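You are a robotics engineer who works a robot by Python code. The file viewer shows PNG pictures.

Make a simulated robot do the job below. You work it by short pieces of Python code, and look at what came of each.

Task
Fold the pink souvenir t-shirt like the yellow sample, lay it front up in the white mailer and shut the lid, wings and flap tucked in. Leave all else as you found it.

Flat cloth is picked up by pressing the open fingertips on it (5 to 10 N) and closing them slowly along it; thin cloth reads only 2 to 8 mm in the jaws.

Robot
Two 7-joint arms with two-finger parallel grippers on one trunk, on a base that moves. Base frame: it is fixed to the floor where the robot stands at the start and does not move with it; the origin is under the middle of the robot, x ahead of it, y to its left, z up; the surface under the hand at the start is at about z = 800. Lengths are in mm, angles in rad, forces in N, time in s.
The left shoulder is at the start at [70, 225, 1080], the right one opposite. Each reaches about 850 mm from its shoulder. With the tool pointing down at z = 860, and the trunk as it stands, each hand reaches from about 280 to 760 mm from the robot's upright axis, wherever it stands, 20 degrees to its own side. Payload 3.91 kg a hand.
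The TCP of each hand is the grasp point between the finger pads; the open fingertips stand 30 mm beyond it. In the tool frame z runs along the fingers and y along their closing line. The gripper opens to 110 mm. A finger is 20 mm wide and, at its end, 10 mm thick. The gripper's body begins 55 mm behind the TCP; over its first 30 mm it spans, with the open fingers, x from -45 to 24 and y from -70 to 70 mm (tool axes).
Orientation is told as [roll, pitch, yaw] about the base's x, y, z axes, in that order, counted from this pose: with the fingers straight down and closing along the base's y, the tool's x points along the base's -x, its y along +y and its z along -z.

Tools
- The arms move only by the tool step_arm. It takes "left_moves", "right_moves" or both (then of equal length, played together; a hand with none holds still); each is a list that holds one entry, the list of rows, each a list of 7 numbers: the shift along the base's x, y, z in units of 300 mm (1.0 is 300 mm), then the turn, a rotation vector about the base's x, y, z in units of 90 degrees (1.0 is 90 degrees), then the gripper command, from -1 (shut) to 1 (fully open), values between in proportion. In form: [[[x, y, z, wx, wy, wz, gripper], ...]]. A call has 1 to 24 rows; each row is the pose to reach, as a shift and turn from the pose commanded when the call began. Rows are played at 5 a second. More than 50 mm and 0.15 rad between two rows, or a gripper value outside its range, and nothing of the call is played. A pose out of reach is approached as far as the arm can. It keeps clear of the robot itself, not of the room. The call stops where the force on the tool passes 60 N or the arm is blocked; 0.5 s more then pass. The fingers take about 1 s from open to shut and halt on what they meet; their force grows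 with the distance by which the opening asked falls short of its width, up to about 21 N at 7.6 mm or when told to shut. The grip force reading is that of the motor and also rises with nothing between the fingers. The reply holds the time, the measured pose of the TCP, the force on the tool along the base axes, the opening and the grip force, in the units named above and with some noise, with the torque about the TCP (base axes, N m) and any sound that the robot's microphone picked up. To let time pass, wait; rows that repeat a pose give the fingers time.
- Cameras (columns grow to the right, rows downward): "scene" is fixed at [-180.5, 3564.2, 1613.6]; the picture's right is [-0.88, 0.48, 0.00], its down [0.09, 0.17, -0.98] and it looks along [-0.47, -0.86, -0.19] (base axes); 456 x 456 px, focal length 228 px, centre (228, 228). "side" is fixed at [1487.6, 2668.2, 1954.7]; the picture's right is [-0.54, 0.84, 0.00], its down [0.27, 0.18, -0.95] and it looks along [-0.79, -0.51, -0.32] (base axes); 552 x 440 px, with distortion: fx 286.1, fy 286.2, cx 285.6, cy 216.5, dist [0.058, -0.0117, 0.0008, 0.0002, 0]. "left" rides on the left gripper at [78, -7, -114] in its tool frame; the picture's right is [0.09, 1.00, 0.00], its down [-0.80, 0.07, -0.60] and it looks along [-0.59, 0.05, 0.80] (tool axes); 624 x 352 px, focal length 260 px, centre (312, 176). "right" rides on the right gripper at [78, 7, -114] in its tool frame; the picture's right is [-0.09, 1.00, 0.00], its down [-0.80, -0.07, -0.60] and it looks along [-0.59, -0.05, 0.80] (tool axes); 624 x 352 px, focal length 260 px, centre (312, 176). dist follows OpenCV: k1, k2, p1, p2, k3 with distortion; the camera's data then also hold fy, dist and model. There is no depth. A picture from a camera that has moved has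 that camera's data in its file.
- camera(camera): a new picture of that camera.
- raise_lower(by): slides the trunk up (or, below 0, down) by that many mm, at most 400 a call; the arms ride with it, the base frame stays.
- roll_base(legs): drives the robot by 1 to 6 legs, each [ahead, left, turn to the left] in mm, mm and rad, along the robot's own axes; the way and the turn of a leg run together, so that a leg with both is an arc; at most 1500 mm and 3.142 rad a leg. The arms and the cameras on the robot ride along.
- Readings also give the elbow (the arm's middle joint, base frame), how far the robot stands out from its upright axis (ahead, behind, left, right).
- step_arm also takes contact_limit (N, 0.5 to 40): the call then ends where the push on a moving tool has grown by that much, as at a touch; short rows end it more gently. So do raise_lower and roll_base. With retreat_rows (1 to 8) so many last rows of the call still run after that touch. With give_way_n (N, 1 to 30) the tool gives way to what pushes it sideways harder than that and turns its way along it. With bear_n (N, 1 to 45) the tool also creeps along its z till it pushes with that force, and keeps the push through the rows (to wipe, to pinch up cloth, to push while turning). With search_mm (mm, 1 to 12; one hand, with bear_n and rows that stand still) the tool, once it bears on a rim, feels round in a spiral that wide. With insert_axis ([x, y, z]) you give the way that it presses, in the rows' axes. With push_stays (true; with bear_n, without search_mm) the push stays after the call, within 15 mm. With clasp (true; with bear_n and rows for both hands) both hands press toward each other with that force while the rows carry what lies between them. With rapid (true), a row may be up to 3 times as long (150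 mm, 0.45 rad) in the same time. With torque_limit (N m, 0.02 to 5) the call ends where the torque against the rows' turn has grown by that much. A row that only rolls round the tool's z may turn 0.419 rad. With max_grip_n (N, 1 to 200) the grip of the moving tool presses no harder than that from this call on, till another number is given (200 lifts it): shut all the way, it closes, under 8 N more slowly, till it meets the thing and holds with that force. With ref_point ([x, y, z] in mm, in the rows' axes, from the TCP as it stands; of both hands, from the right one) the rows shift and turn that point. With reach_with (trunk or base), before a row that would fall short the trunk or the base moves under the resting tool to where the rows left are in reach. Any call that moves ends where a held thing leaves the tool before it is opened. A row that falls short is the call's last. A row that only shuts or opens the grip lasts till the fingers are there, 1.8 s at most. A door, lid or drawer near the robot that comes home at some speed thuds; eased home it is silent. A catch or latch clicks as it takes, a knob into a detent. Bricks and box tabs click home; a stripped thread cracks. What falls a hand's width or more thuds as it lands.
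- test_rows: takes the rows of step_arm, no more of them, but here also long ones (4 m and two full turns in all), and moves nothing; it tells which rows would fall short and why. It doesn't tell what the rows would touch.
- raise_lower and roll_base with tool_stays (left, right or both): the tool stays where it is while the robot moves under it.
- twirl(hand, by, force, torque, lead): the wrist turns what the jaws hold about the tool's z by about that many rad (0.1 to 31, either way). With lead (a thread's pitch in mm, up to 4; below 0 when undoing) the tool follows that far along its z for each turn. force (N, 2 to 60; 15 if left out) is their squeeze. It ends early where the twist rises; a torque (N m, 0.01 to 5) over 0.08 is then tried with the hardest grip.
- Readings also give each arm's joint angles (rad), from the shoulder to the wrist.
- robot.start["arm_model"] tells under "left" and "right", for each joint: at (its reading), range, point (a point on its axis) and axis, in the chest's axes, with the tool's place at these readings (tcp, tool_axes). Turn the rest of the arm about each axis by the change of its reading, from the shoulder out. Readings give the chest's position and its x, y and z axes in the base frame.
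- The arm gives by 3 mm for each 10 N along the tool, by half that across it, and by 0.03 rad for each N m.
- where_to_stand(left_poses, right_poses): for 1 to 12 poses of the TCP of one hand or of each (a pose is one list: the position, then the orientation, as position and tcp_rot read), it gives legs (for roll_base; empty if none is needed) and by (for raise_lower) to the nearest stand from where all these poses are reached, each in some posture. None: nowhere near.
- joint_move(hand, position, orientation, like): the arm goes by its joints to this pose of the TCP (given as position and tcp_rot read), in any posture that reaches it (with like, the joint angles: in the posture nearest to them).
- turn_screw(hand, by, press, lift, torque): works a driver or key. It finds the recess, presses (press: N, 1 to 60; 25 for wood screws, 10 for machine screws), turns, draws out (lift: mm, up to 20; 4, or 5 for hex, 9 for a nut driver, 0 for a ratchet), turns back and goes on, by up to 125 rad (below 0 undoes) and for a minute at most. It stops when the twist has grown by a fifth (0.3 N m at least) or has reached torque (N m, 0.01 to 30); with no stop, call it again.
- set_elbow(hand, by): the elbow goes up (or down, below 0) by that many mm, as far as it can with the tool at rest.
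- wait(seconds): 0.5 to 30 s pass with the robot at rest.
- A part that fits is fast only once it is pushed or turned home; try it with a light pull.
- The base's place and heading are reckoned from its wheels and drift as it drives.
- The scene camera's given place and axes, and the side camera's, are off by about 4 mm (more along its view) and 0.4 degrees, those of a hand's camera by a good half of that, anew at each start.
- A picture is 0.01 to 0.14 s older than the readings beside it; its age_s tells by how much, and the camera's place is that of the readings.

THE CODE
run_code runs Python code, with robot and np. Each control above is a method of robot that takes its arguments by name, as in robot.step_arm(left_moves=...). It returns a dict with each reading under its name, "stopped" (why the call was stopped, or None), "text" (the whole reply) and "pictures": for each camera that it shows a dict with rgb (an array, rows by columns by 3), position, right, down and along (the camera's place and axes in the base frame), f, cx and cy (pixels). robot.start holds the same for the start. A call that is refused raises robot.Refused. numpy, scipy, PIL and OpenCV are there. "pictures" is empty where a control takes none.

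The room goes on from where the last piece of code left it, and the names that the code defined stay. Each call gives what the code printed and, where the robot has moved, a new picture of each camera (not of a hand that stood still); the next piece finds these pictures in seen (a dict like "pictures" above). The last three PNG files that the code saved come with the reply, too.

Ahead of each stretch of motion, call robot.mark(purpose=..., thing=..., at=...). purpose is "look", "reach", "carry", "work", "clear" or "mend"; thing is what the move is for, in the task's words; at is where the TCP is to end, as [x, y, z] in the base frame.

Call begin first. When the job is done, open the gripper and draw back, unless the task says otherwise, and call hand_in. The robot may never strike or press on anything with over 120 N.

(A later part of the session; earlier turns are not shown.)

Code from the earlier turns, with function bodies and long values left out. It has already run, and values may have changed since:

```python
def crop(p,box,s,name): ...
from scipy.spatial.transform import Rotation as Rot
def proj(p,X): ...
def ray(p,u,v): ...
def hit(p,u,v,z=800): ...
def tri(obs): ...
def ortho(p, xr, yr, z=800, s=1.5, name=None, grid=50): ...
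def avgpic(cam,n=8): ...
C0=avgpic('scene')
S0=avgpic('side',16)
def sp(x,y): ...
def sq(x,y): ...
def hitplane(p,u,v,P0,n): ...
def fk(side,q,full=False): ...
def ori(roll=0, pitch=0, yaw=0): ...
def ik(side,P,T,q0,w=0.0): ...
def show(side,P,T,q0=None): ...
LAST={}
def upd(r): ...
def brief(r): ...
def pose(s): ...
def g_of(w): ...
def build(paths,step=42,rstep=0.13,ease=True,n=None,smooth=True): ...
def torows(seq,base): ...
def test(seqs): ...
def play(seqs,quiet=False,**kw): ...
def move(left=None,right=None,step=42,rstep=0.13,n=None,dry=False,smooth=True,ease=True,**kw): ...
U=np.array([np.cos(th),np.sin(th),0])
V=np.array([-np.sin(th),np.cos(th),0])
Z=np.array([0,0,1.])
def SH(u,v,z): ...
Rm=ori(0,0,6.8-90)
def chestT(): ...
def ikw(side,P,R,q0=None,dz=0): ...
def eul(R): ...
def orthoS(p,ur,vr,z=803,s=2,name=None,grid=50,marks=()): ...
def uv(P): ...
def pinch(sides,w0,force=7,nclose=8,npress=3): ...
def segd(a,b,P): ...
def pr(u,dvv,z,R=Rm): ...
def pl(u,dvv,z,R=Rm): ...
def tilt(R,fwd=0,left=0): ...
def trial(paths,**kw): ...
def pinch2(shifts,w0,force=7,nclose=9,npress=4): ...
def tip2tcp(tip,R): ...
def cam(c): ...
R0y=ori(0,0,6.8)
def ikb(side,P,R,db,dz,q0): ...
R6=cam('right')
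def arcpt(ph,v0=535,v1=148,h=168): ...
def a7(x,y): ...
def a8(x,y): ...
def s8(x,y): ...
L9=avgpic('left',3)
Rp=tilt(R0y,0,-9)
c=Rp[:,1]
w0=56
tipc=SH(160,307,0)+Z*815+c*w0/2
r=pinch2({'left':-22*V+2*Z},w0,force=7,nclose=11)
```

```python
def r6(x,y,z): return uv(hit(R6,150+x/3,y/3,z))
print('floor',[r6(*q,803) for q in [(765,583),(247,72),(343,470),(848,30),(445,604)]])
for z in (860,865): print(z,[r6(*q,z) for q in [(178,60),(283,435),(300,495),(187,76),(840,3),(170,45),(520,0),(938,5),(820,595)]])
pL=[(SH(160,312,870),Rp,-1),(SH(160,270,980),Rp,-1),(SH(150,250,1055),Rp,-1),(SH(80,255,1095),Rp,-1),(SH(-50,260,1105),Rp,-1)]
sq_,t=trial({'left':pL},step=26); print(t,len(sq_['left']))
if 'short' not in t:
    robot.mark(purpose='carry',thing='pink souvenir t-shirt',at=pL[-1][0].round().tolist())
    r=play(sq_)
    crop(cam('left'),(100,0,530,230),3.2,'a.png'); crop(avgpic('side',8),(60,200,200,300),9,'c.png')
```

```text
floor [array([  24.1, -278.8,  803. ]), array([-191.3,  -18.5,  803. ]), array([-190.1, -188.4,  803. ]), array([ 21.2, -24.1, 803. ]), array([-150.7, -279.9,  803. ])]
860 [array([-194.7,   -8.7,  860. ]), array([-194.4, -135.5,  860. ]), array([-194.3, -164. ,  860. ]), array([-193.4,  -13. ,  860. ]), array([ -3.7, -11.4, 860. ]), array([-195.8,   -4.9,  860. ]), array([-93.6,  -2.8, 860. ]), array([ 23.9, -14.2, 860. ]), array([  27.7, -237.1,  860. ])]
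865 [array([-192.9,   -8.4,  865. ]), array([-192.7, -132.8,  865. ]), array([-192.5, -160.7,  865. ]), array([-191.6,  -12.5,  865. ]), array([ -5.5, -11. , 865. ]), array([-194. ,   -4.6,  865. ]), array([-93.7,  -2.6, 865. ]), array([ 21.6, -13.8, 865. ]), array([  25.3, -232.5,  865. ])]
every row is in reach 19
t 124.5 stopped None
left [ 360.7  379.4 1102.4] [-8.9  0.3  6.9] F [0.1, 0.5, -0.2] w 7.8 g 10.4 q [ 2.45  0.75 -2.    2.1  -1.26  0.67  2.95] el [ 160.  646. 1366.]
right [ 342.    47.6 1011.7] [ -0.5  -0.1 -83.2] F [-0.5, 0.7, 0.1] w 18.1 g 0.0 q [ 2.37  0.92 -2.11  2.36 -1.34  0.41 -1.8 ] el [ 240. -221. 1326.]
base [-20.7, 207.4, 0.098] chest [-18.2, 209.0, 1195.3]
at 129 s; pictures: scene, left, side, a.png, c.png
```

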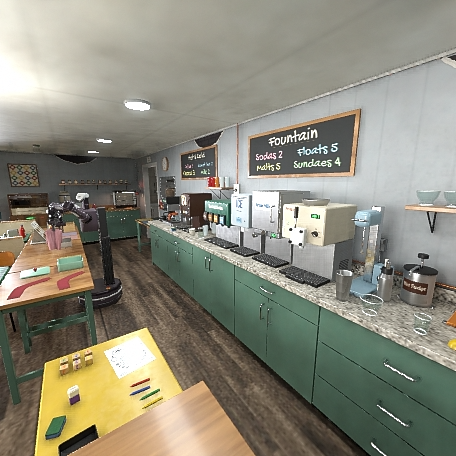

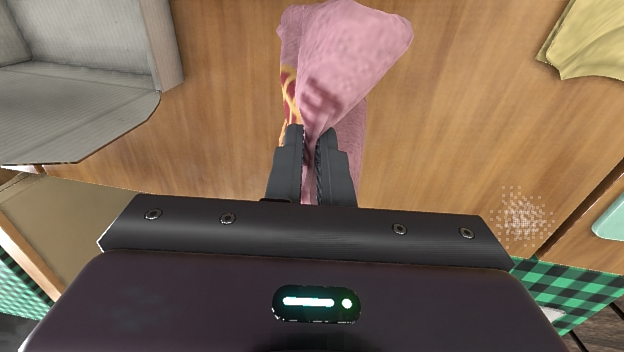

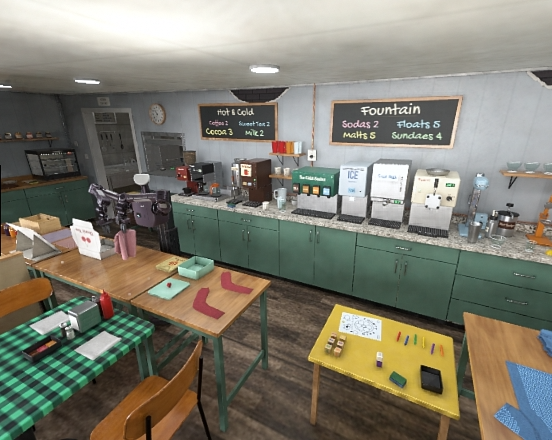

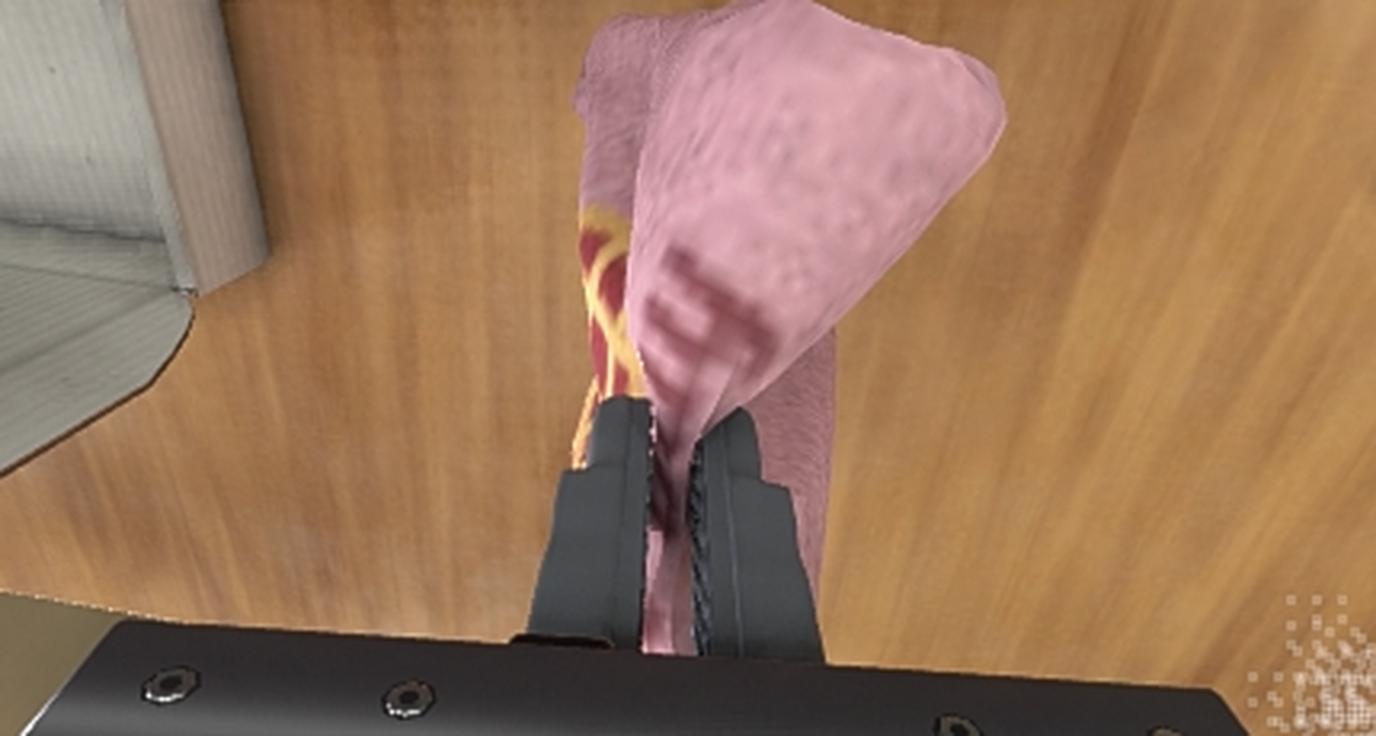

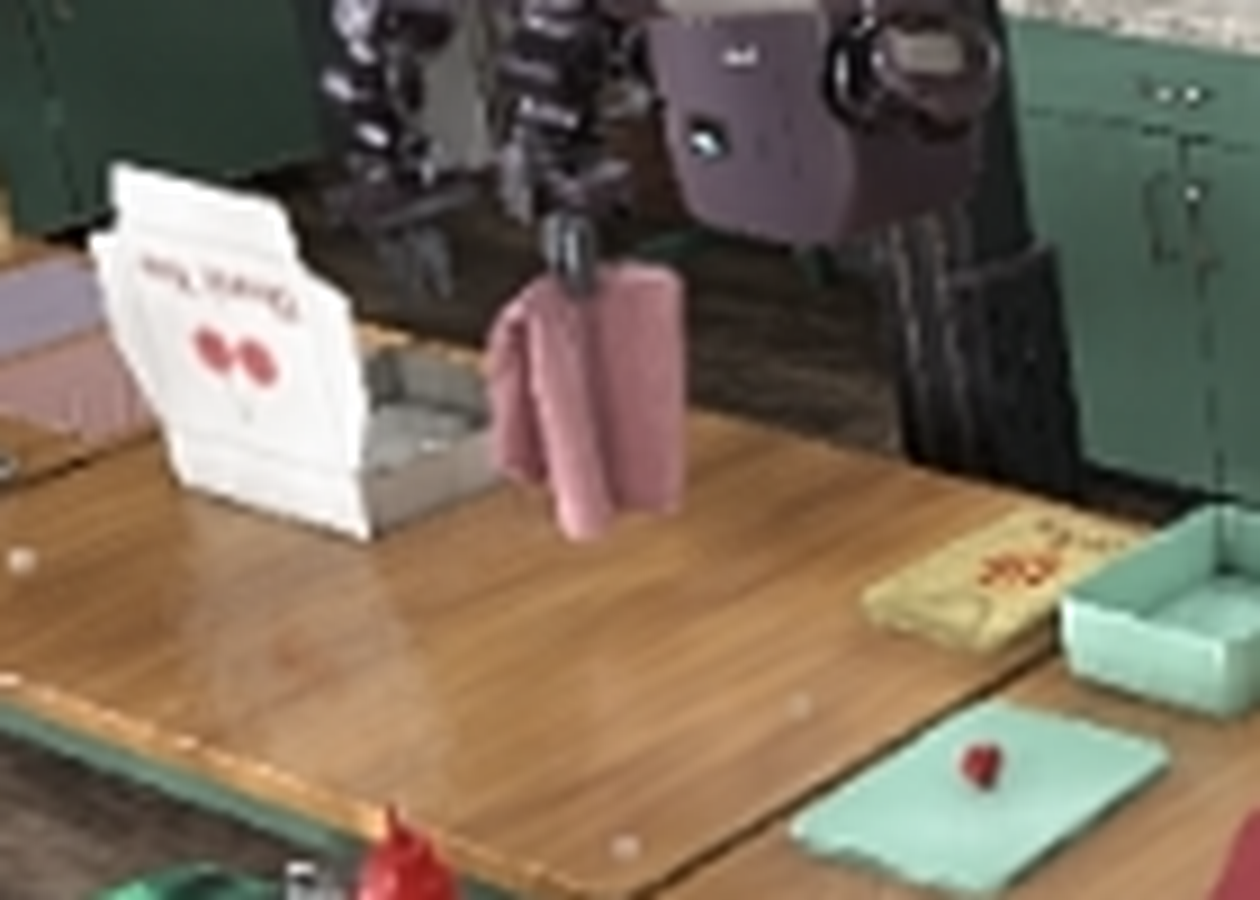

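```python
S9=avgpic('side',12);C9=avgpic('scene',12); L10=cam('left'); R10=cam('right')
crop(S9,(100,215,150,270),18,'a.png'); crop(C9,(35,210,80,260),20,'b.png')
tip=pose('left')[0]+30*pose('left')[1][:,2]; print('tip',uv(tip))
for q in [(575,540),(675,512),(510,478),(490,350),(680,270)]:
    print(q,[uv(hitplane(S9,60+q[0]/9,200+q[1]/9,SH(u,0,0),U)) for u in (-130,-50,30)])
for dvb,dub in ((-284,-100),(-284,-60),(-380,-100),(-450,-100)):
    db=dvb*V+dub*U; q=np.array(LAST['left_joint angles']); o=[]
    for (v,z,lf) in [(-100,1105,-9),(-225,1105,-9),(-235,1020,-15),(-140,940,-20),(-50,845,-15)]:
        q,e,m,pts=ikb('left',SH(-84,v,z),tilt(R0y,0,lf),db,0,q); o.append('%.0f/%.2f/%.2f'%(e,m,q[6]))
    print(dvb,dub,o,q.round(2))
```

```text
tip [ -50.1  254.5 1072.8]
(575, 540) [array([-130. ,   53.5,  734.7]), array([-50. , 181.2, 801.1]), array([ 30. , 308.8, 867.5])]
(675, 512) [array([-130. ,  212.3,  800.3]), array([-50. , 331.3, 863.1]), array([ 30. , 450.3, 925.9])]
(510, 478) [array([-130. ,  -28.7,  785.9]), array([-50. , 103.4, 849.5]), array([ 30. , 235.5, 913.1])]
(490, 350) [array([-130. ,  -18.5,  927.6]), array([-50. , 113.1, 983.4]), array([  30. ,  244.6, 1039.3])]
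(680, 270) [array([-130. ,  282.2, 1064.1]), array([ -50. ,  397.4, 1112.5]), array([  30. ,  512.6, 1161. ])]
-284 -100 ['0/0.07/2.93', '0/0.00/3.00', '0/0.00/3.00', '0/0.15/2.85', '0/0.35/2.60'] [ 1.46  0.72 -1.74  1.75 -1.12  0.01  2.6 ]
-284 -60 ['0/0.00/3.00', '10/0.00/3.00', '9/0.00/3.00', '0/0.05/2.95', '0/0.33/2.67'] [ 1.44  0.79 -1.73  1.91 -1.12 -0.05  2.67]
-380 -100 ['0/0.20/2.73', '0/0.03/2.97', '0/0.03/2.97', '0/0.32/2.69', '0/0.34/2.39'] [ 1.48  0.96 -1.77  1.78 -1.12  0.08  2.39]
-450 -100 ['0/0.14/2.53', '0/0.15/2.85', '0/0.15/2.85', '0/0.31/2.52', '0/0.32/2.21'] [ 1.49  1.1  -1.78  1.73 -1.14  0.13  2.21]
at 129 s; pictures: a.png, b.png
```

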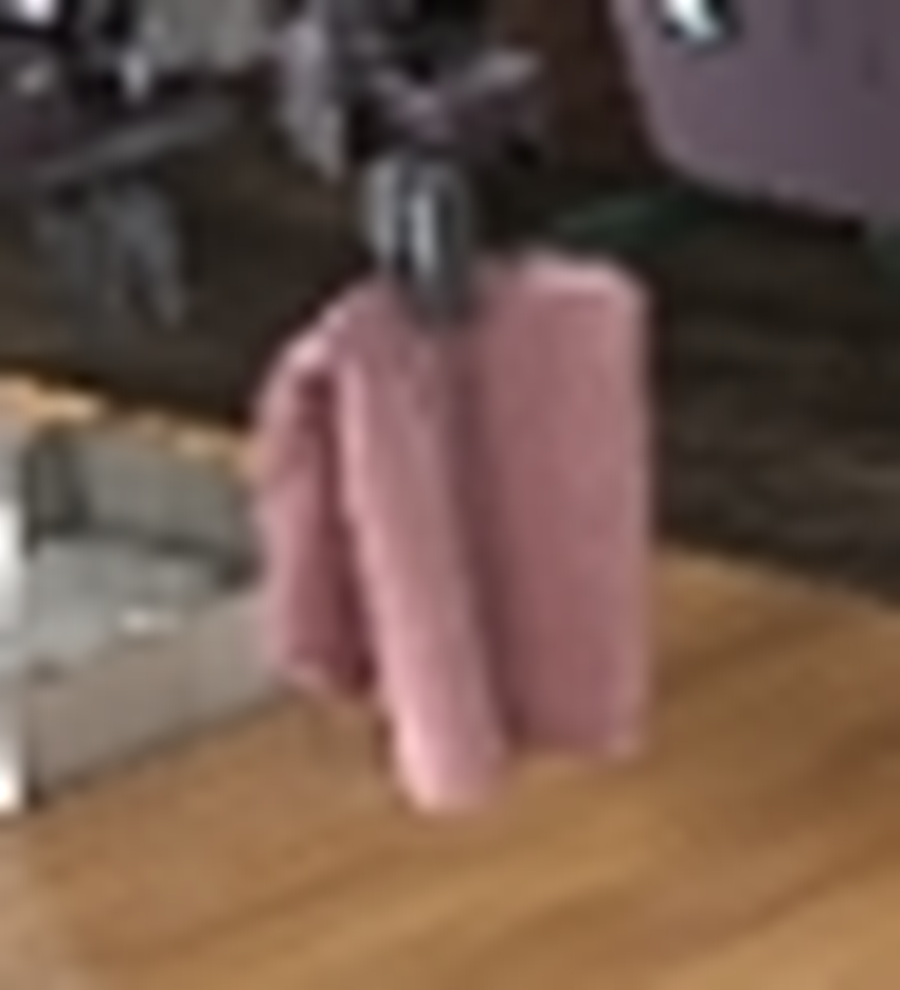

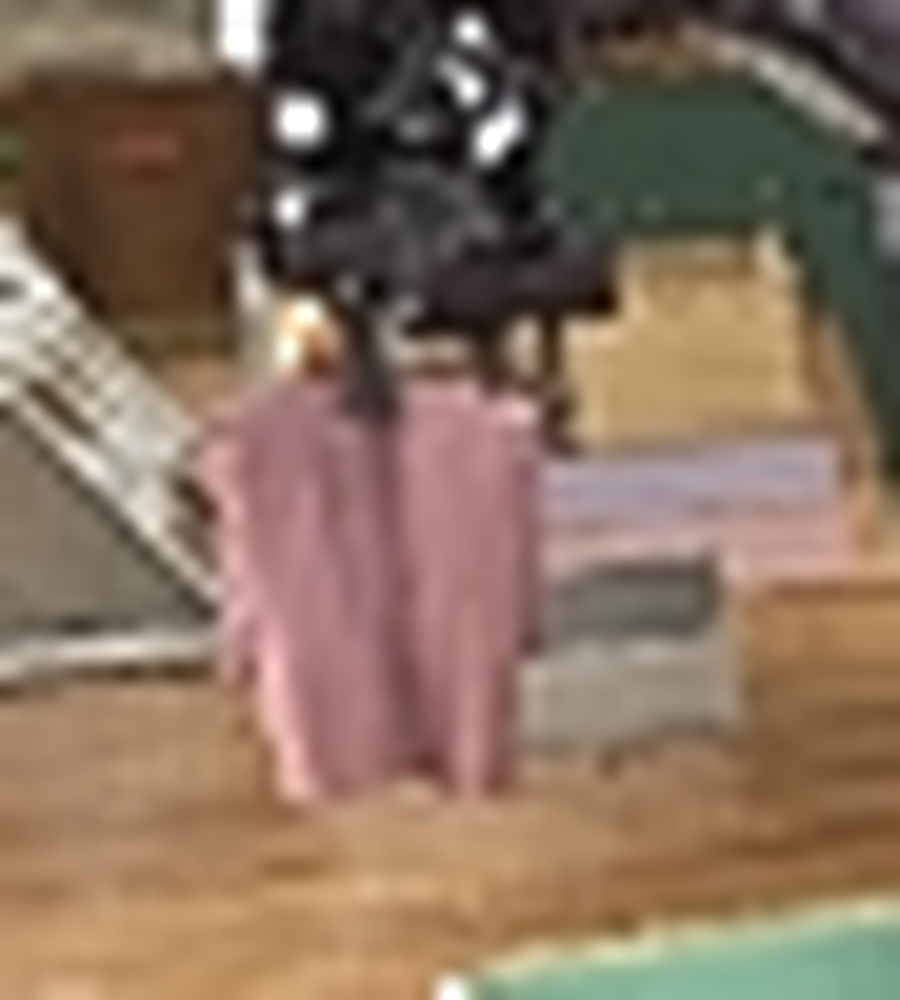

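```python
def Rz(d): return Rot.from_rotvec(Z*np.radians(d)).as_matrix()
def Rv(d): return Rot.from_rotvec(V*np.radians(d)).as_matrix()
HG=SH(24,0,862)
def wingpose(side,wa,la,beta=45,d=36,s=150,vh=None):
    """wa: wing folded in (deg), la: lid closed from upright (deg). returns fingertip-grip TCP pose"""
    sg=1 if side=='left' else -1
    vh=vh if vh is not None else (-17 if sg>0 else -276)
    R=tilt(ori(0,0,6.8+90*sg),0,-beta*sg)
    P=sg*V*d+Z*s
    R=Rz(sg*wa)@R; P=Rz(sg*wa)@P
    return HG+vh*V+Rv(-la)@P, Rv(-la)@R
for dvb,dub in ((-284,-100),(-340,-100),(-380,-100),(-340,-70)):
    db=dvb*V+dub*U; q=np.array(LAST['left_joint angles']); o=[]
    for (v,z,lf) in [(-100,1130,-20),(-190,1120,-38),(-200,1030,-40),(-130,940,-38),(-55,845,-15)]:
        q,e,m,pts=ikb('left',SH(-84,v,z),tilt(R0y,0,lf),db,0,q); o.append('%.0f/%.2f/%.2f'%(e,m,q[6]))
    print(dvb,dub,o,q.round(2))
    for side in ('left','right'):
        q=np.array([1.8,0.7,-2.0,1.5,-0.8,0.1,-2.0 if side=='right' else -2.0]); o=[]
        for wa,la in [(0,0),(50,0),(100,0),(95,25),(92,45)]:
            P,R=wingpose(side,wa,la); q,e,m,pts=ikb(side,P,R,db,0,q); o.append('%.0f/%.2f/%.2f'%(e,m,q[6]))
        print('   ',side,o,q.round(2),uv(P),R[:,2].round(2),R[:,0].round(2))
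```

```text
-284 -100 ['0/0.09/2.92', '0/0.01/3.00', '0/0.13/2.87', '0/0.36/2.64', '0/0.35/2.61'] [ 1.46  0.71 -1.74  1.75 -1.12  0.01  2.61]
    left ['0/0.57/-2.32', '0/0.48/-1.47', '0/0.27/0.13', '0/0.17/-0.50', '0/0.00/-0.06'] [ 1.62  0.47 -2.43  2.23 -0.73 -2.01 -0.06] [-107.5  -18.3  942.6] [ 0.99  0.14 -0.  ] [-0.    0.02  1.  ]
    right ['0/0.60/-2.29', '0/0.51/-1.45', '0/0.28/0.14', '0/0.03/1.19', '67/0.00/1.38'] [ 2.16 -0.4  -2.57  2.26 -1.47 -0.87  1.38] [-107.5 -274.7  942.6] [ 1.    0.09 -0.  ] [ 0.   -0.02  1.  ]
-340 -100 ['0/0.20/2.80', '0/0.07/2.93', '0/0.19/2.81', '0/0.45/2.56', '0/0.35/2.50'] [ 1.48  0.86 -1.76  1.78 -1.12  0.04  2.5 ]
    left ['0/0.54/-2.44', '0/0.51/-1.58', '0/0.25/-0.09', '0/0.12/0.12', '1/0.00/0.19'] [ 1.7   0.55 -2.57  2.26 -0.9  -2.01  0.19] [-107.5  -18.3  942.6] [ 0.99  0.14 -0.  ] [-0.    0.02  1.  ]
    right ['0/0.63/-2.19', '0/0.52/-1.34', '0/0.28/0.27', '0/0.01/1.17', '67/0.00/1.28'] [ 2.08 -0.4  -2.55  2.15 -1.47 -0.97  1.28] [-107.5 -274.7  942.6] [ 1.    0.09 -0.  ] [ 0.   -0.02  1.  ]
-380 -100 ['0/0.21/2.69', '0/0.14/2.87', '0/0.25/2.75', '0/0.45/2.49', '0/0.34/2.40'] [ 1.48  0.95 -1.77  1.78 -1.12  0.07  2.4 ]
    left ['0/0.42/-2.52', '0/0.55/-1.66', '0/0.25/-0.29', '9/0.00/0.81', '7/0.00/0.41'] [ 1.71  0.67 -2.57  2.27 -1.16 -2.01  0.41] [-107.5  -18.3  942.6] [ 0.99  0.14 -0.  ] [-0.    0.02  1.  ]
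    right ['0/0.65/-2.12', '0/0.55/-1.26', '0/0.27/0.33', '0/0.00/1.12', '69/0.00/1.17'] [ 2.06 -0.4  -2.46  2.08 -1.47 -0.96  1.17] [-107.5 -274.7  942.6] [ 1.    0.09 -0.  ] [ 0.   -0.02  1.  ]
-340 -70 ['0/0.13/2.87', '0/0.00/3.00', '0/0.13/2.87', '0/0.41/2.60', '0/0.35/2.54'] [ 1.45  0.92 -1.74  1.9  -1.12 -0.01  2.54]
    left ['0/0.49/-2.43', '0/0.39/-1.56', '0/0.22/0.02', '0/0.04/-0.04', '13/0.00/0.11'] [ 1.71  0.59 -2.57  2.35 -0.85 -2.01  0.11] [-107.5  -18.3  942.6] [ 0.99  0.14 -0.  ] [-0.    0.02  1.  ]
    right ['0/0.61/-2.16', '0/0.41/-1.29', '0/0.28/0.40', '6/0.00/1.29', '79/0.00/1.30'] [ 2.14 -0.4  -2.48  2.25 -1.47 -0.91  1.3 ] [-107.5 -274.7  942.6] [ 1.    0.09 -0.  ] [ 0.   -0.02  1.  ]
at 129 s; pictures: none, as the robot has not moved
```

```python
for q in [(160,455),(300,412),(80,405)]: print('easel foot',uv(hit(S0,q[0]/5,170+q[1]/5,800)))
X,e=tri([(S0,165/5,170+305/5),(C0,25+130/16,205+270/16)]); print('easel top',uv(X),e)
robot.mark(purpose='carry',thing='pink souvenir t-shirt',at=SH(-150,-75,1130).round().tolist())
r=move([(SH(-45,255,1132),tilt(R0y,0,-12),-1)],step=20,quiet=True)
r=upd(robot.roll_base(legs=[[-93,-332,0]])); brief(r); print(uv(r['left_position']),uv(r['right_position']),uv([*r['robot x, y, heading'][:2],0]))
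crop(avgpic('side',8),(40,180,180,280),9,'c.png')
```

```text
easel foot [ 277.5 -486.5  800. ]
easel foot [  87.6 -460.1  800. ]
easel foot [ 232.1 -836.7  800. ]
easel top [ 196.7 -502.7 1076.3] [array([ 0.3, -4.3]), array([-0.9,  2.6])]
t 133.0 stopped None
left [ 306.5   44.7 1132.7] [-11.7  -0.1   7.6] F [0.3, 0.8, -0.2] w 7.8 g 10.1 q [ 2.48  0.77 -1.96  2.06 -1.28  0.74  2.93] el [  89.  315. 1369.]
right [ 287.9 -285.2 1012.9] [ -0.4  -0.1 -82.4] F [-0.3, 0.2, -0.3] w 18.1 g 0.1 q [ 2.37  0.92 -2.11  2.37 -1.34  0.41 -1.79] el [ 187. -557. 1327.]
base [-78.5, -126.2, 0.112] chest [-75.3, -127.4, 1195.2]
[-143.4  -66.8 1132.7] [-200.9 -392.2 1012.9] [-545.9 -190.9    0. ]
at 136 s; pictures: scene, right, left, side, c.png
```

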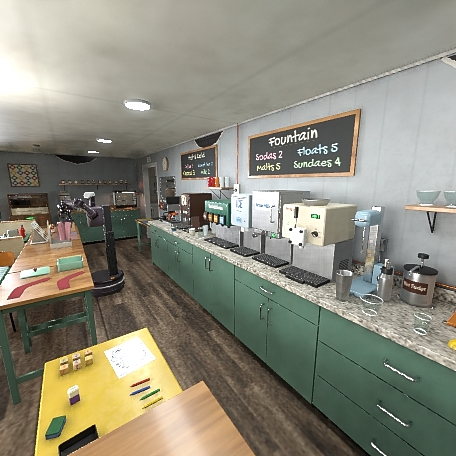

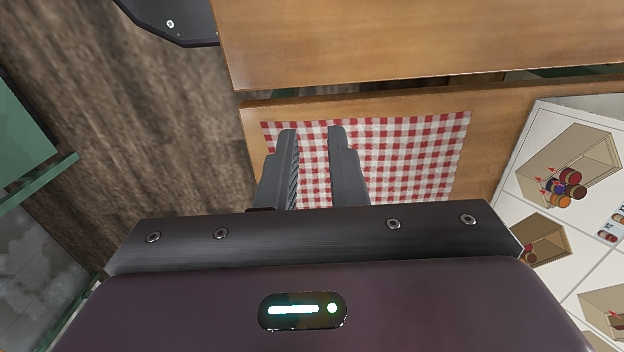

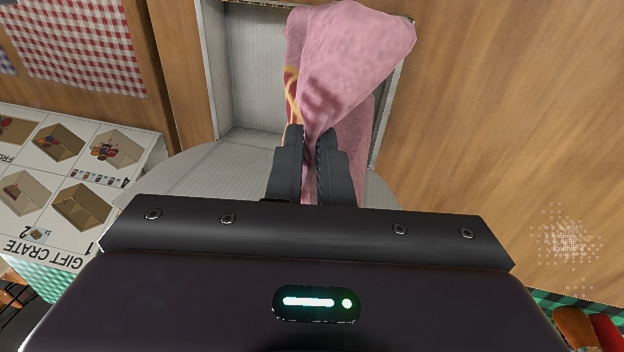

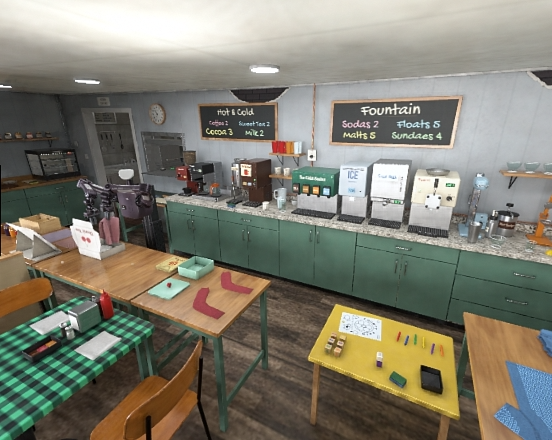

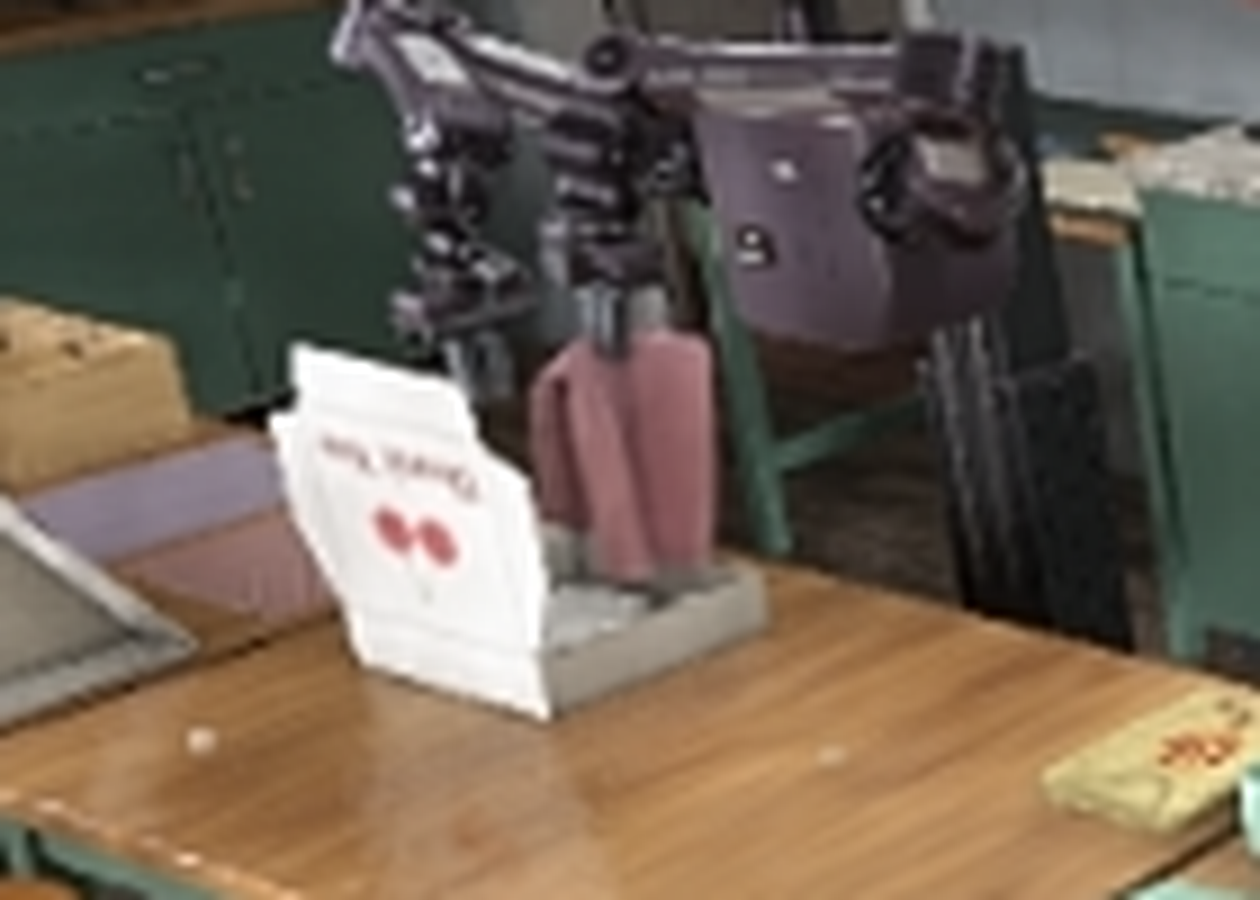

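```python
L11=avgpic('left',3)
orthoS(L11,(-260,120),(-380,80),z=862,s=2.4,name='a.png')
Rr=tilt(Rm,0,48)
pL=[(SH(-105,-110,1130),tilt(R0y,0,-22),-1),(SH(-86,-180,1112),tilt(R0y,0,-40),-1)]
pR=[(SH(-140,-400,1040),tilt(Rm,0,25),g_of(30)),(SH(-50,-375,1045),Rr,g_of(40))]
sq_,t=trial({'left':pL,'right':pR},step=22,rstep=0.1); print(t,len(sq_['left']))
if 'short' not in t:
    robot.mark(purpose='carry',thing='pink souvenir t-shirt',at=pL[-1][0].round().tolist())
    r=play(sq_)
    crop(cam('right'),(0,0,624,260),2.2,'b.png'); crop(avgpic('side',8),(40,180,180,280),9,'c.png')
```

```text
every row is in reach 10
t 139.7 stopped None
left [ 376.9  -61.8 1109.8] [-39.8   0.    6.6] F [0.9, 0.1, -0.5] w 7.7 g 9.3 q [ 1.99  0.79 -1.69  1.93 -0.9   0.55  3.01] el [ 150.  326. 1284.]
right [ 435.1 -249.1 1044.6] [ -0.3  48.  -83.2] F [0.6, 0.7, 0.2] w 40.3 g 0.0 q [ 2.06  1.11 -2.07  1.79 -0.8   0.8  -2.17] el [ 181. -585. 1257.]
base [-78.5, -126.2, 0.112] chest [-72.6, -126.6, 1194.5]
at 141 s; pictures: scene, right, left, side, a.png, b.png, c.png
```

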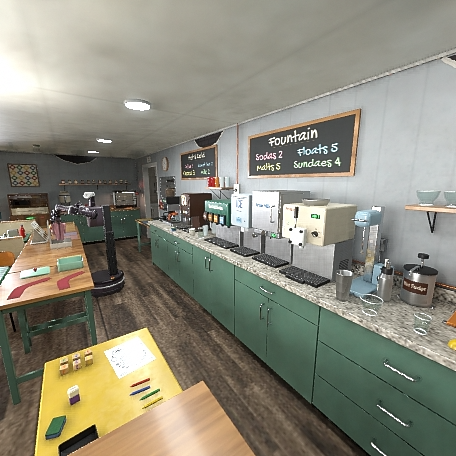

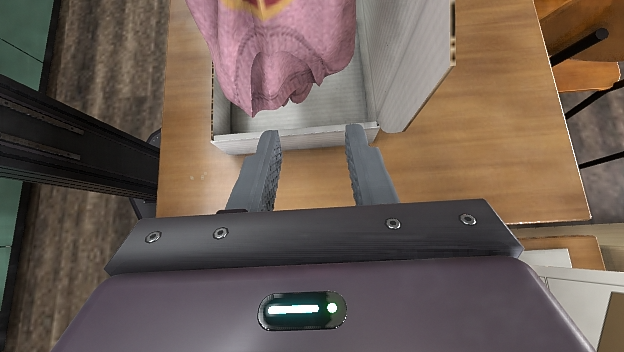

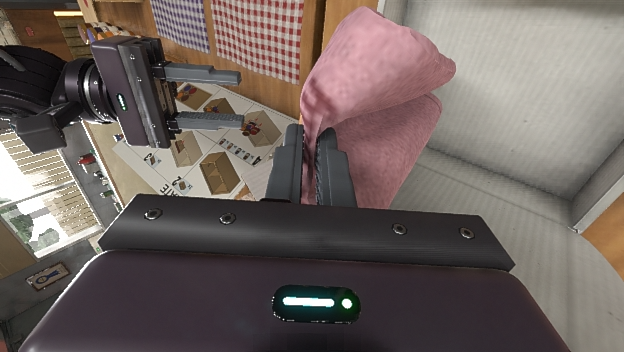

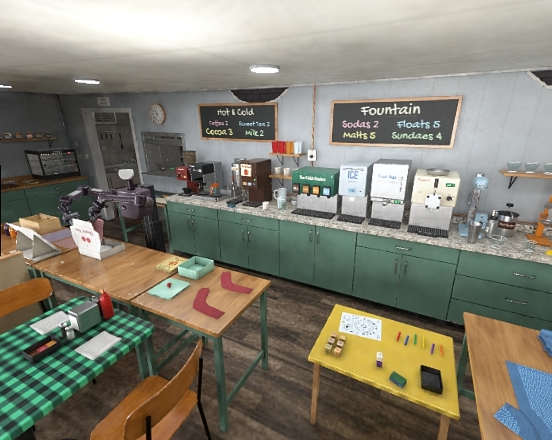

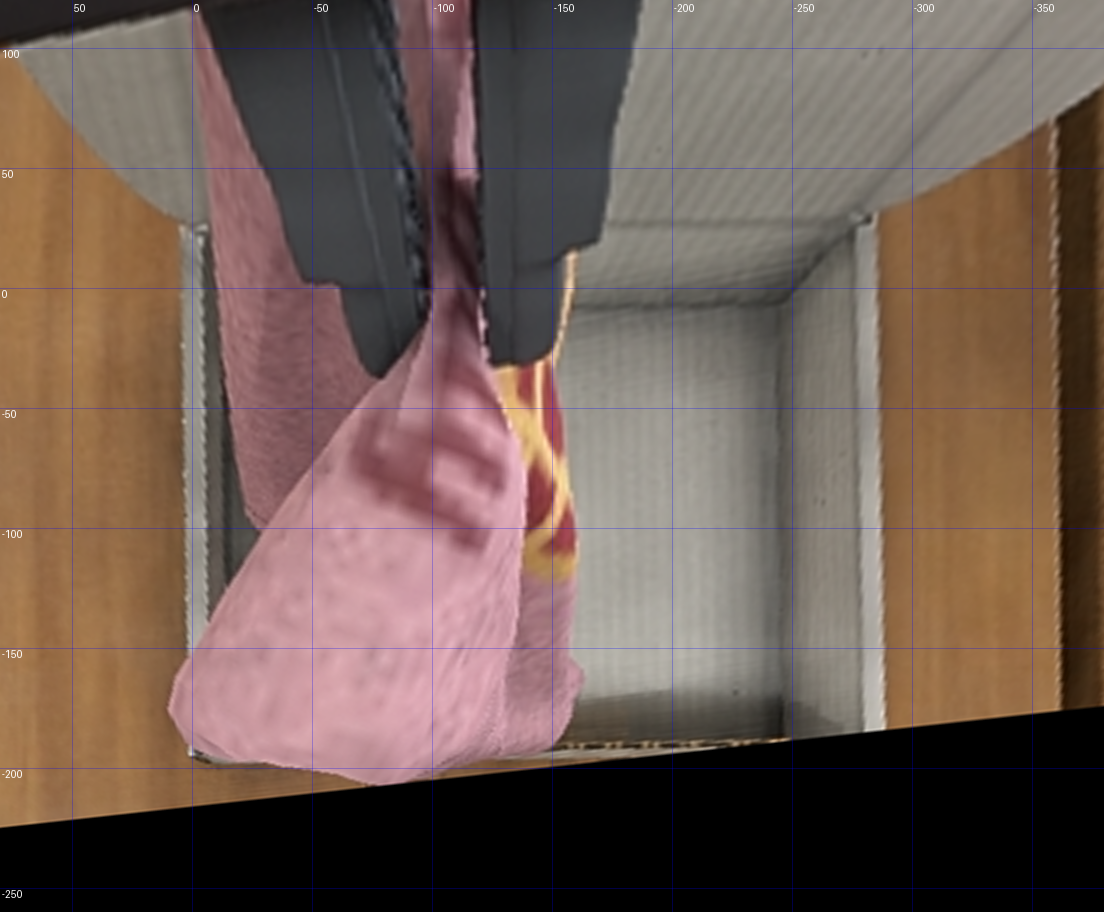

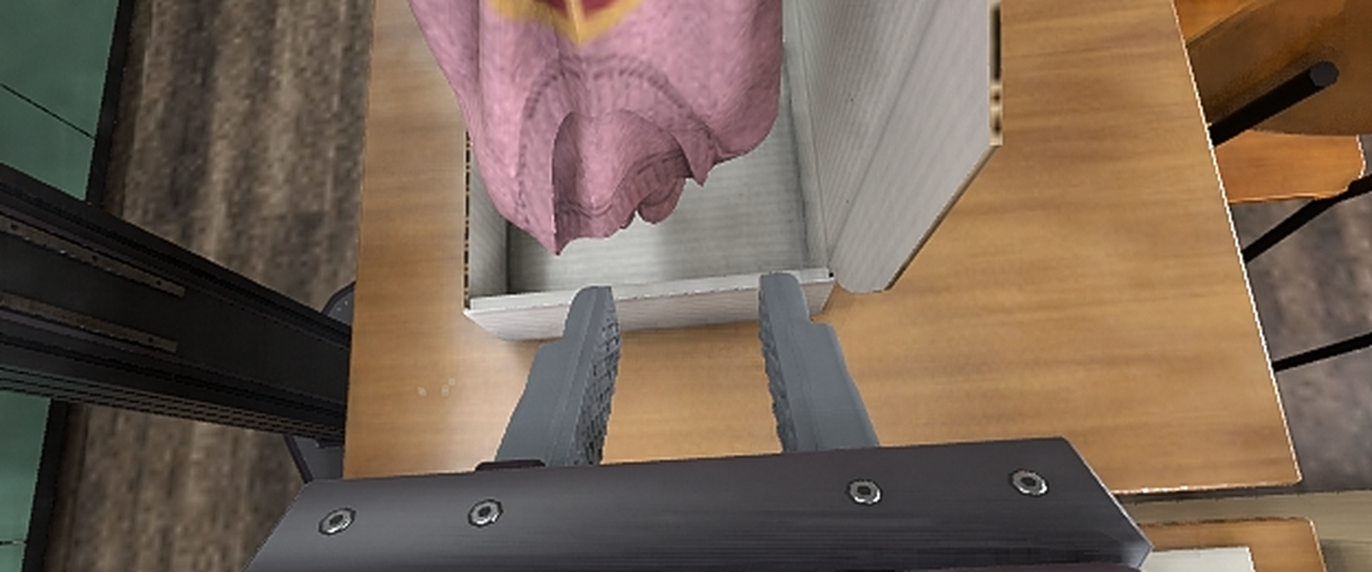

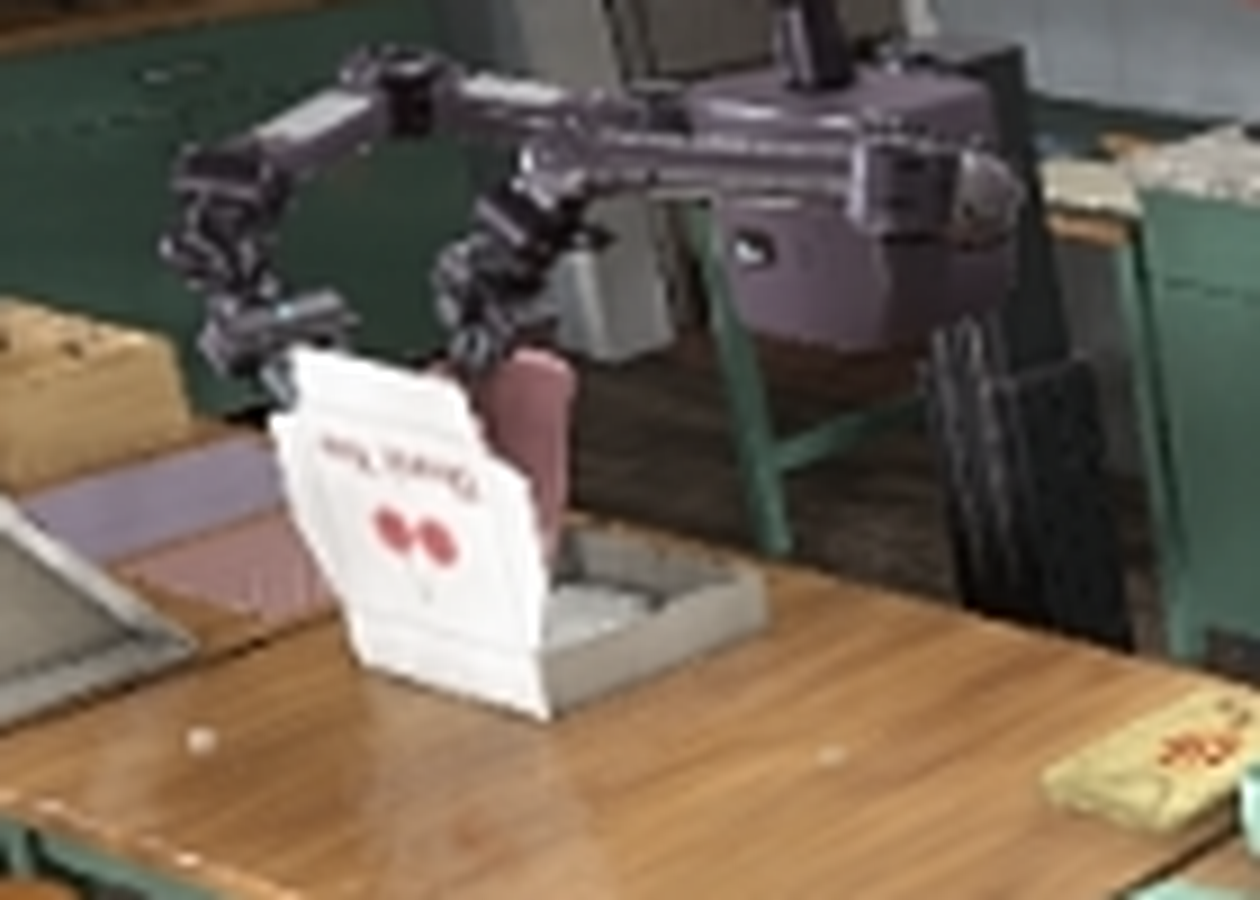

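```python
R12=cam('right'); L12=cam('left'); print(uv(R12['position']),uv(L12['position']))
tip=pose('left')[0]+30*pose('left')[1][:,2]; print('tip',uv(tip))
for q in [(557,252),(703,185),(655,222),(775,110),(475,190),(578,40)]:
    print(q,[uv(hit(R12,q[0]/2.2,q[1]/2.2,z)).round() for z in (890,920,950)])
for q in [(432,94),(443,110),(390,207)]:
    print(q,[uv(hit(L12,*q,z)).round() for z in (880,900,920)])
orthoS(R12,(-260,120),(-380,0),z=862,s=2.4,name='a.png'); crop(L12,(250,0,624,260),3,'b.png')
crop(avgpic('scene',12),(35,200,80,255),20,'c.png')
```

```text
[ -42.3 -406.4 1178. ] [-162.8 -112.5 1201.7]
tip [ -86.2 -200.1 1086.8]
(557, 252) [array([-126., -267.,  890.]), array([-118., -281.,  920.]), array([-109., -296.,  950.])]
(703, 185) [array([ -44., -234.,  890.]), array([ -44., -252.,  920.]), array([ -44., -270.,  950.])]
(655, 222) [array([ -72., -254.,  890.]), array([ -69., -270.,  920.]), array([ -66., -286.,  950.])]
(775, 110) [array([  -1., -192.,  890.]), array([  -5., -214.,  920.]), array([ -10., -236.,  950.])]
(475, 190) [array([-174., -225.,  890.]), array([-160., -244.,  920.]), array([-146., -262.,  950.])]
(578, 40) [array([-113., -132.,  890.]), array([-105., -161.,  920.]), array([ -98., -189.,  950.])]
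(432, 94) [array([ -73., -191.,  880.]), array([ -79., -186.,  900.]), array([ -84., -181.,  920.])]
(443, 110) [array([ -60., -173.,  880.]), array([ -66., -169.,  900.]), array([ -73., -166.,  920.])]
(390, 207) [array([ 105., -192.,  880.]), array([  89., -187.,  900.]), array([  72., -182.,  920.])]
at 141 s; pictures: a.png, b.png, c.png
```

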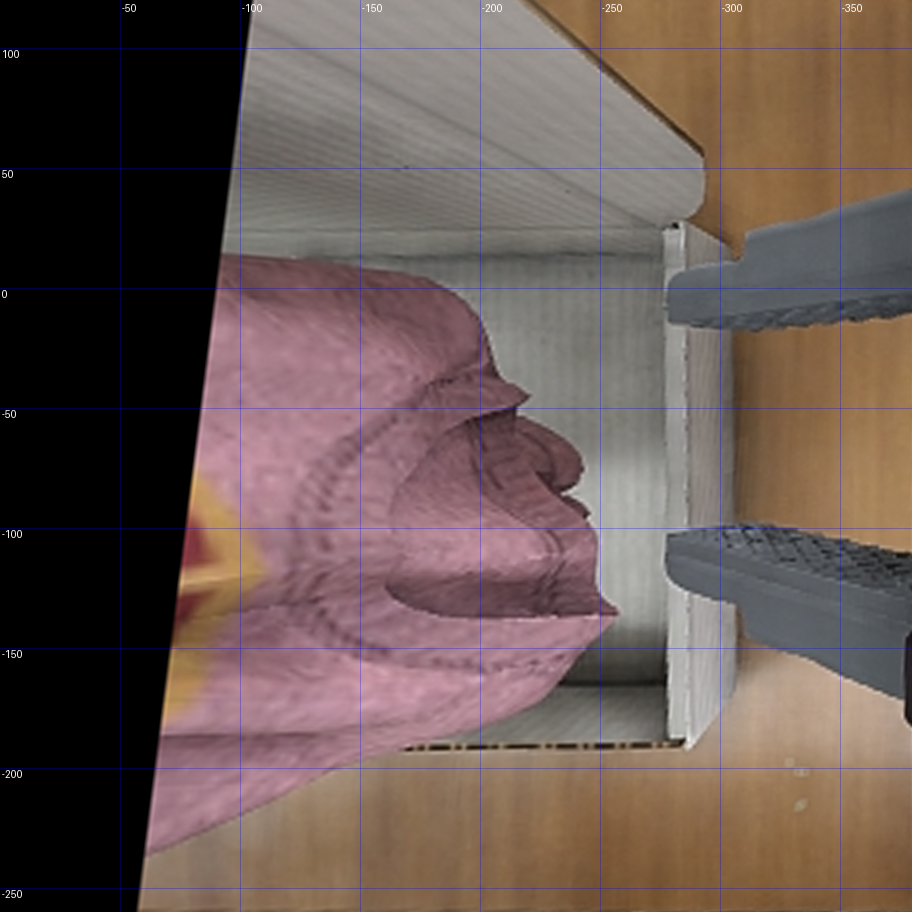

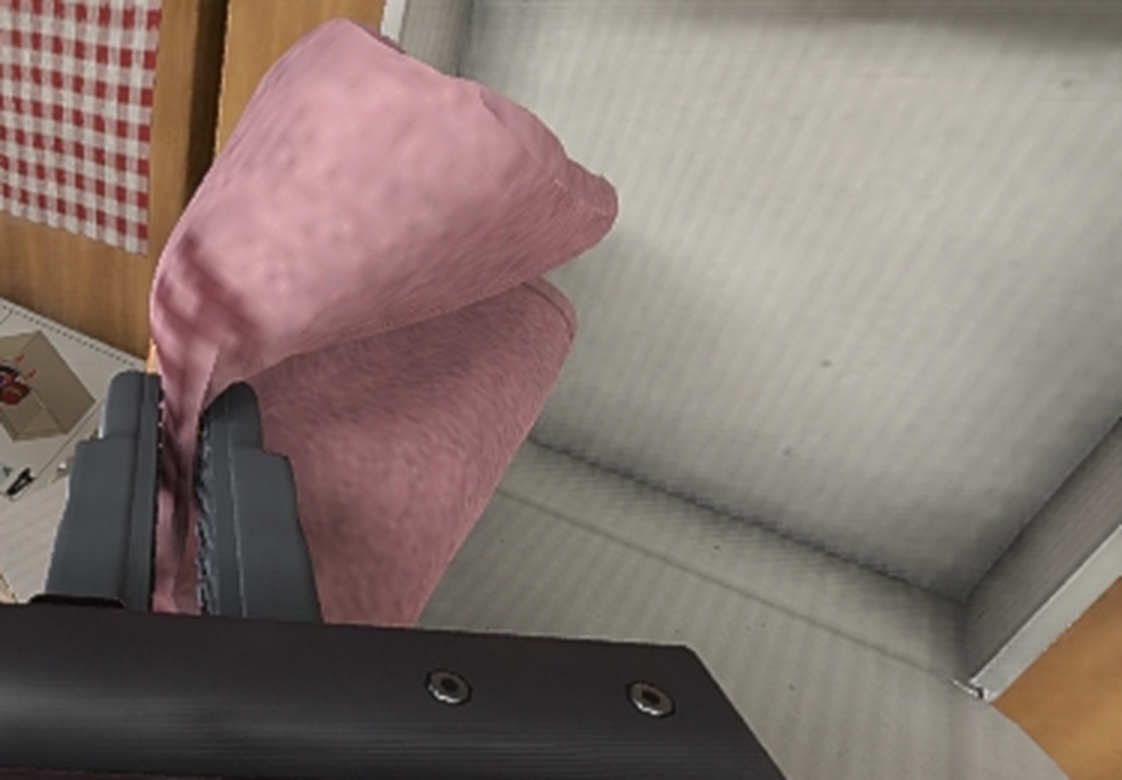

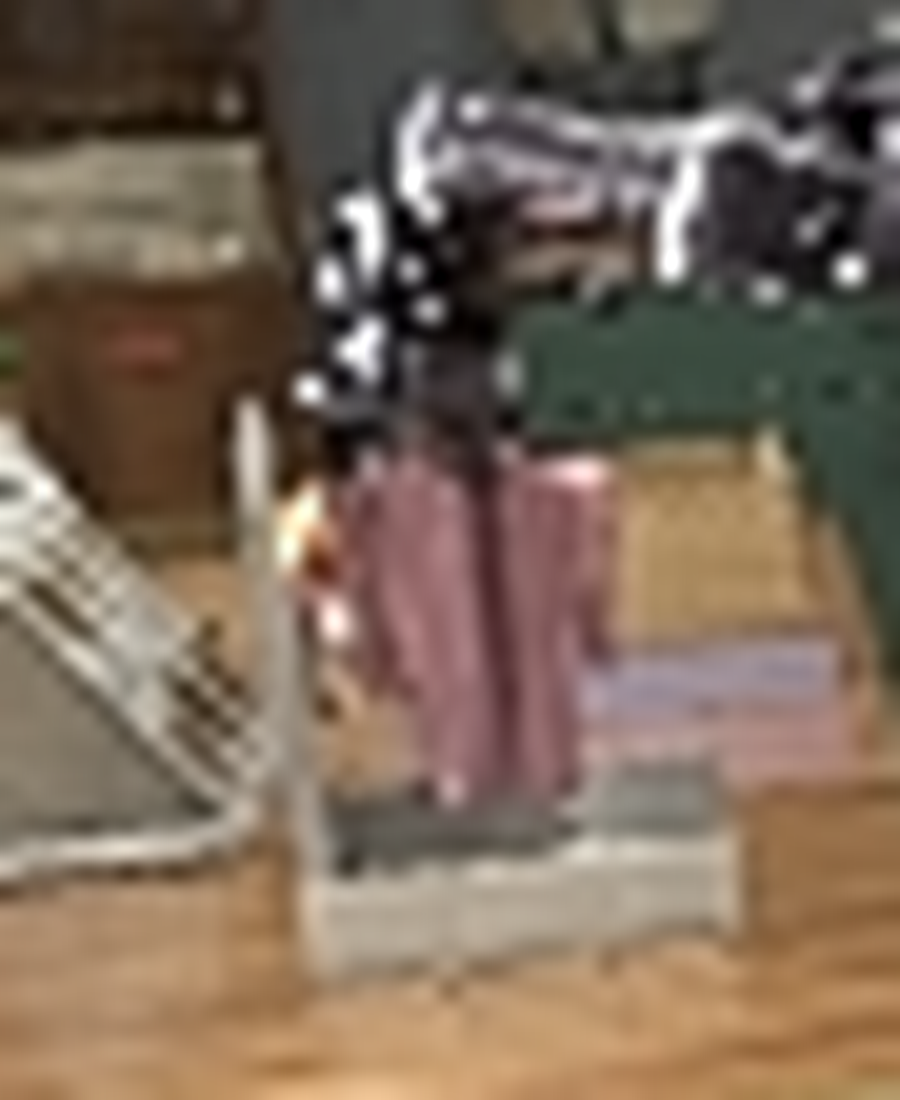

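```python
R180=ori(0,0,6.8-180)
Rd=tilt(R180,8,8)
pL=[(SH(-100,-120,1128),tilt(R0y,0,-15),-1),(SH(-110,40,1132),ori(0,0,-35),-1),(SH(-105,200,1128),ori(0,0,-105),-1),(SH(-90,340,1105),Rd,-1)]
pR=[(SH(-50,-385,1045),None,None),(SH(-50,-400,1045),None,None),(SH(-50,-415,1045),None,None),(SH(-50,-430,1045),tilt(Rm,0,52),None)]
sq_,t=trial({'left':pL,'right':pR},step=34,rstep=0.145); print(t,len(sq_['left']))
if 'short' not in t:
    robot.mark(purpose='mend',thing='pink souvenir t-shirt',at=pL[-1][0].round().tolist())
    r=play(sq_)
    crop(avgpic('side',12),(100,215,160,275),16,'a.png'); crop(avgpic('scene',12),(35,205,85,260),18,'b.png')
```

```text
left hand would fall short: row 13, 14, 15, 16, 17, 18, 19, 20, 21, 22, 23, 24 (row 13: joint 3, 5 at its end (1 is at the shoulder); short by 20.0 mm and 0.14 rad; another posture of the arm reaches the last pose; with reach_with the robot looks for a place from which the rows are in reach) 27
at 141 s; pictures: scene, side
```

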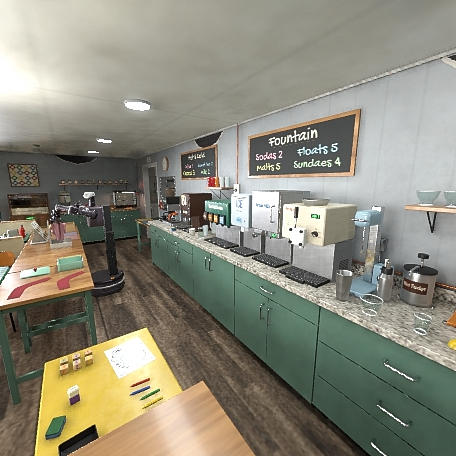

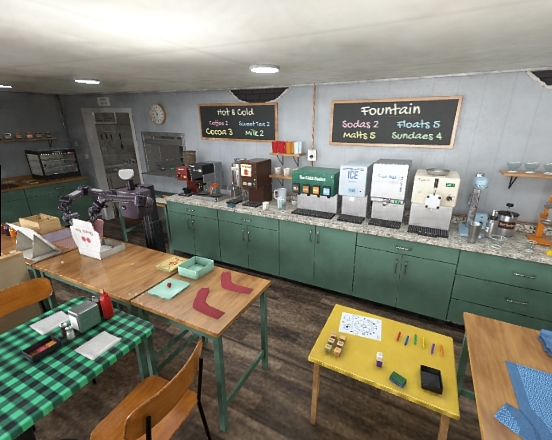

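```python
q0=np.array(LAST['left_joint angles'])
for (v,z,yaw,fw,lf) in [(40,1130,-35,0,0),(40,1130,-35,8,0),(120,1120,-70,8,10),(200,1110,-105,8,15),(200,1110,-105,10,25),(300,1075,-173,8,15),(300,1075,-173,8,25),(300,1075,-173,10,35),(260,1075,-173,8,20),(200,1000,-173,8,20),(100,940,-173,8,15),(-20,945,-173,8,15),(-215,850,-173,8,10)]:
    q,e,m,pts=ikw('left',SH(-90,v,z),tilt(ori(0,0,yaw),fw,lf),q0); q0=q; print((v,z,yaw,fw,lf),round(e,1),round(m,2),q.round(2))
```

```text
(40, 1130, -35, 0, 0) 0.0 0.13 [ 2.66  0.65 -2.38  1.85 -1.34  0.76  1.78]
(40, 1130, -35, 8, 0) 0.0 0.11 [ 2.65  0.78 -2.28  1.95 -1.36  0.58  1.86]
(120, 1120, -70, 8, 10) 0.0 0.04 [ 2.74  0.79 -2.47  1.94 -1.43  0.47  1.06]
(200, 1110, -105, 8, 15) 16.3 0.0 [ 2.75  0.91 -2.57  1.88 -1.47  0.3   0.26]
(200, 1110, -105, 10, 25) 21.9 0.0 [ 2.73  0.83 -2.57  1.95 -1.47  0.18  0.34]
(300, 1075, -173, 8, 15) 34.7 0.0 [ 2.64  1.15 -2.57  1.66 -1.47  0.09 -1.26]
(300, 1075, -173, 8, 25) 41.6 0.0 [ 2.61  1.11 -2.57  1.72 -1.47 -0.05 -1.19]
(300, 1075, -173, 10, 35) 48.2 0.0 [ 2.58  1.09 -2.57  1.8  -1.47 -0.22 -1.14]
(260, 1075, -173, 8, 20) 30.7 0.0 [ 2.64  1.05 -2.57  1.8  -1.47  0.07 -1.07]
(200, 1000, -173, 8, 20) 0.0 0.01 [ 2.42  1.02 -2.45  1.96 -1.45 -0.02 -0.81]
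(100, 940, -173, 8, 15) 0.0 0.15 [ 2.16  0.83 -2.32  2.01 -1.31 -0.02 -0.51]
(-20, 945, -173, 8, 15) 0.0 0.26 [ 2.18  0.41 -2.28  1.98 -1.2   0.16 -0.17]
(-215, 850, -173, 8, 10) 0.0 0.28 [ 1.79 -0.1  -2.12  1.51 -1.19  0.12  0.01]
at 141 s; pictures: none, as the robot has not moved
```

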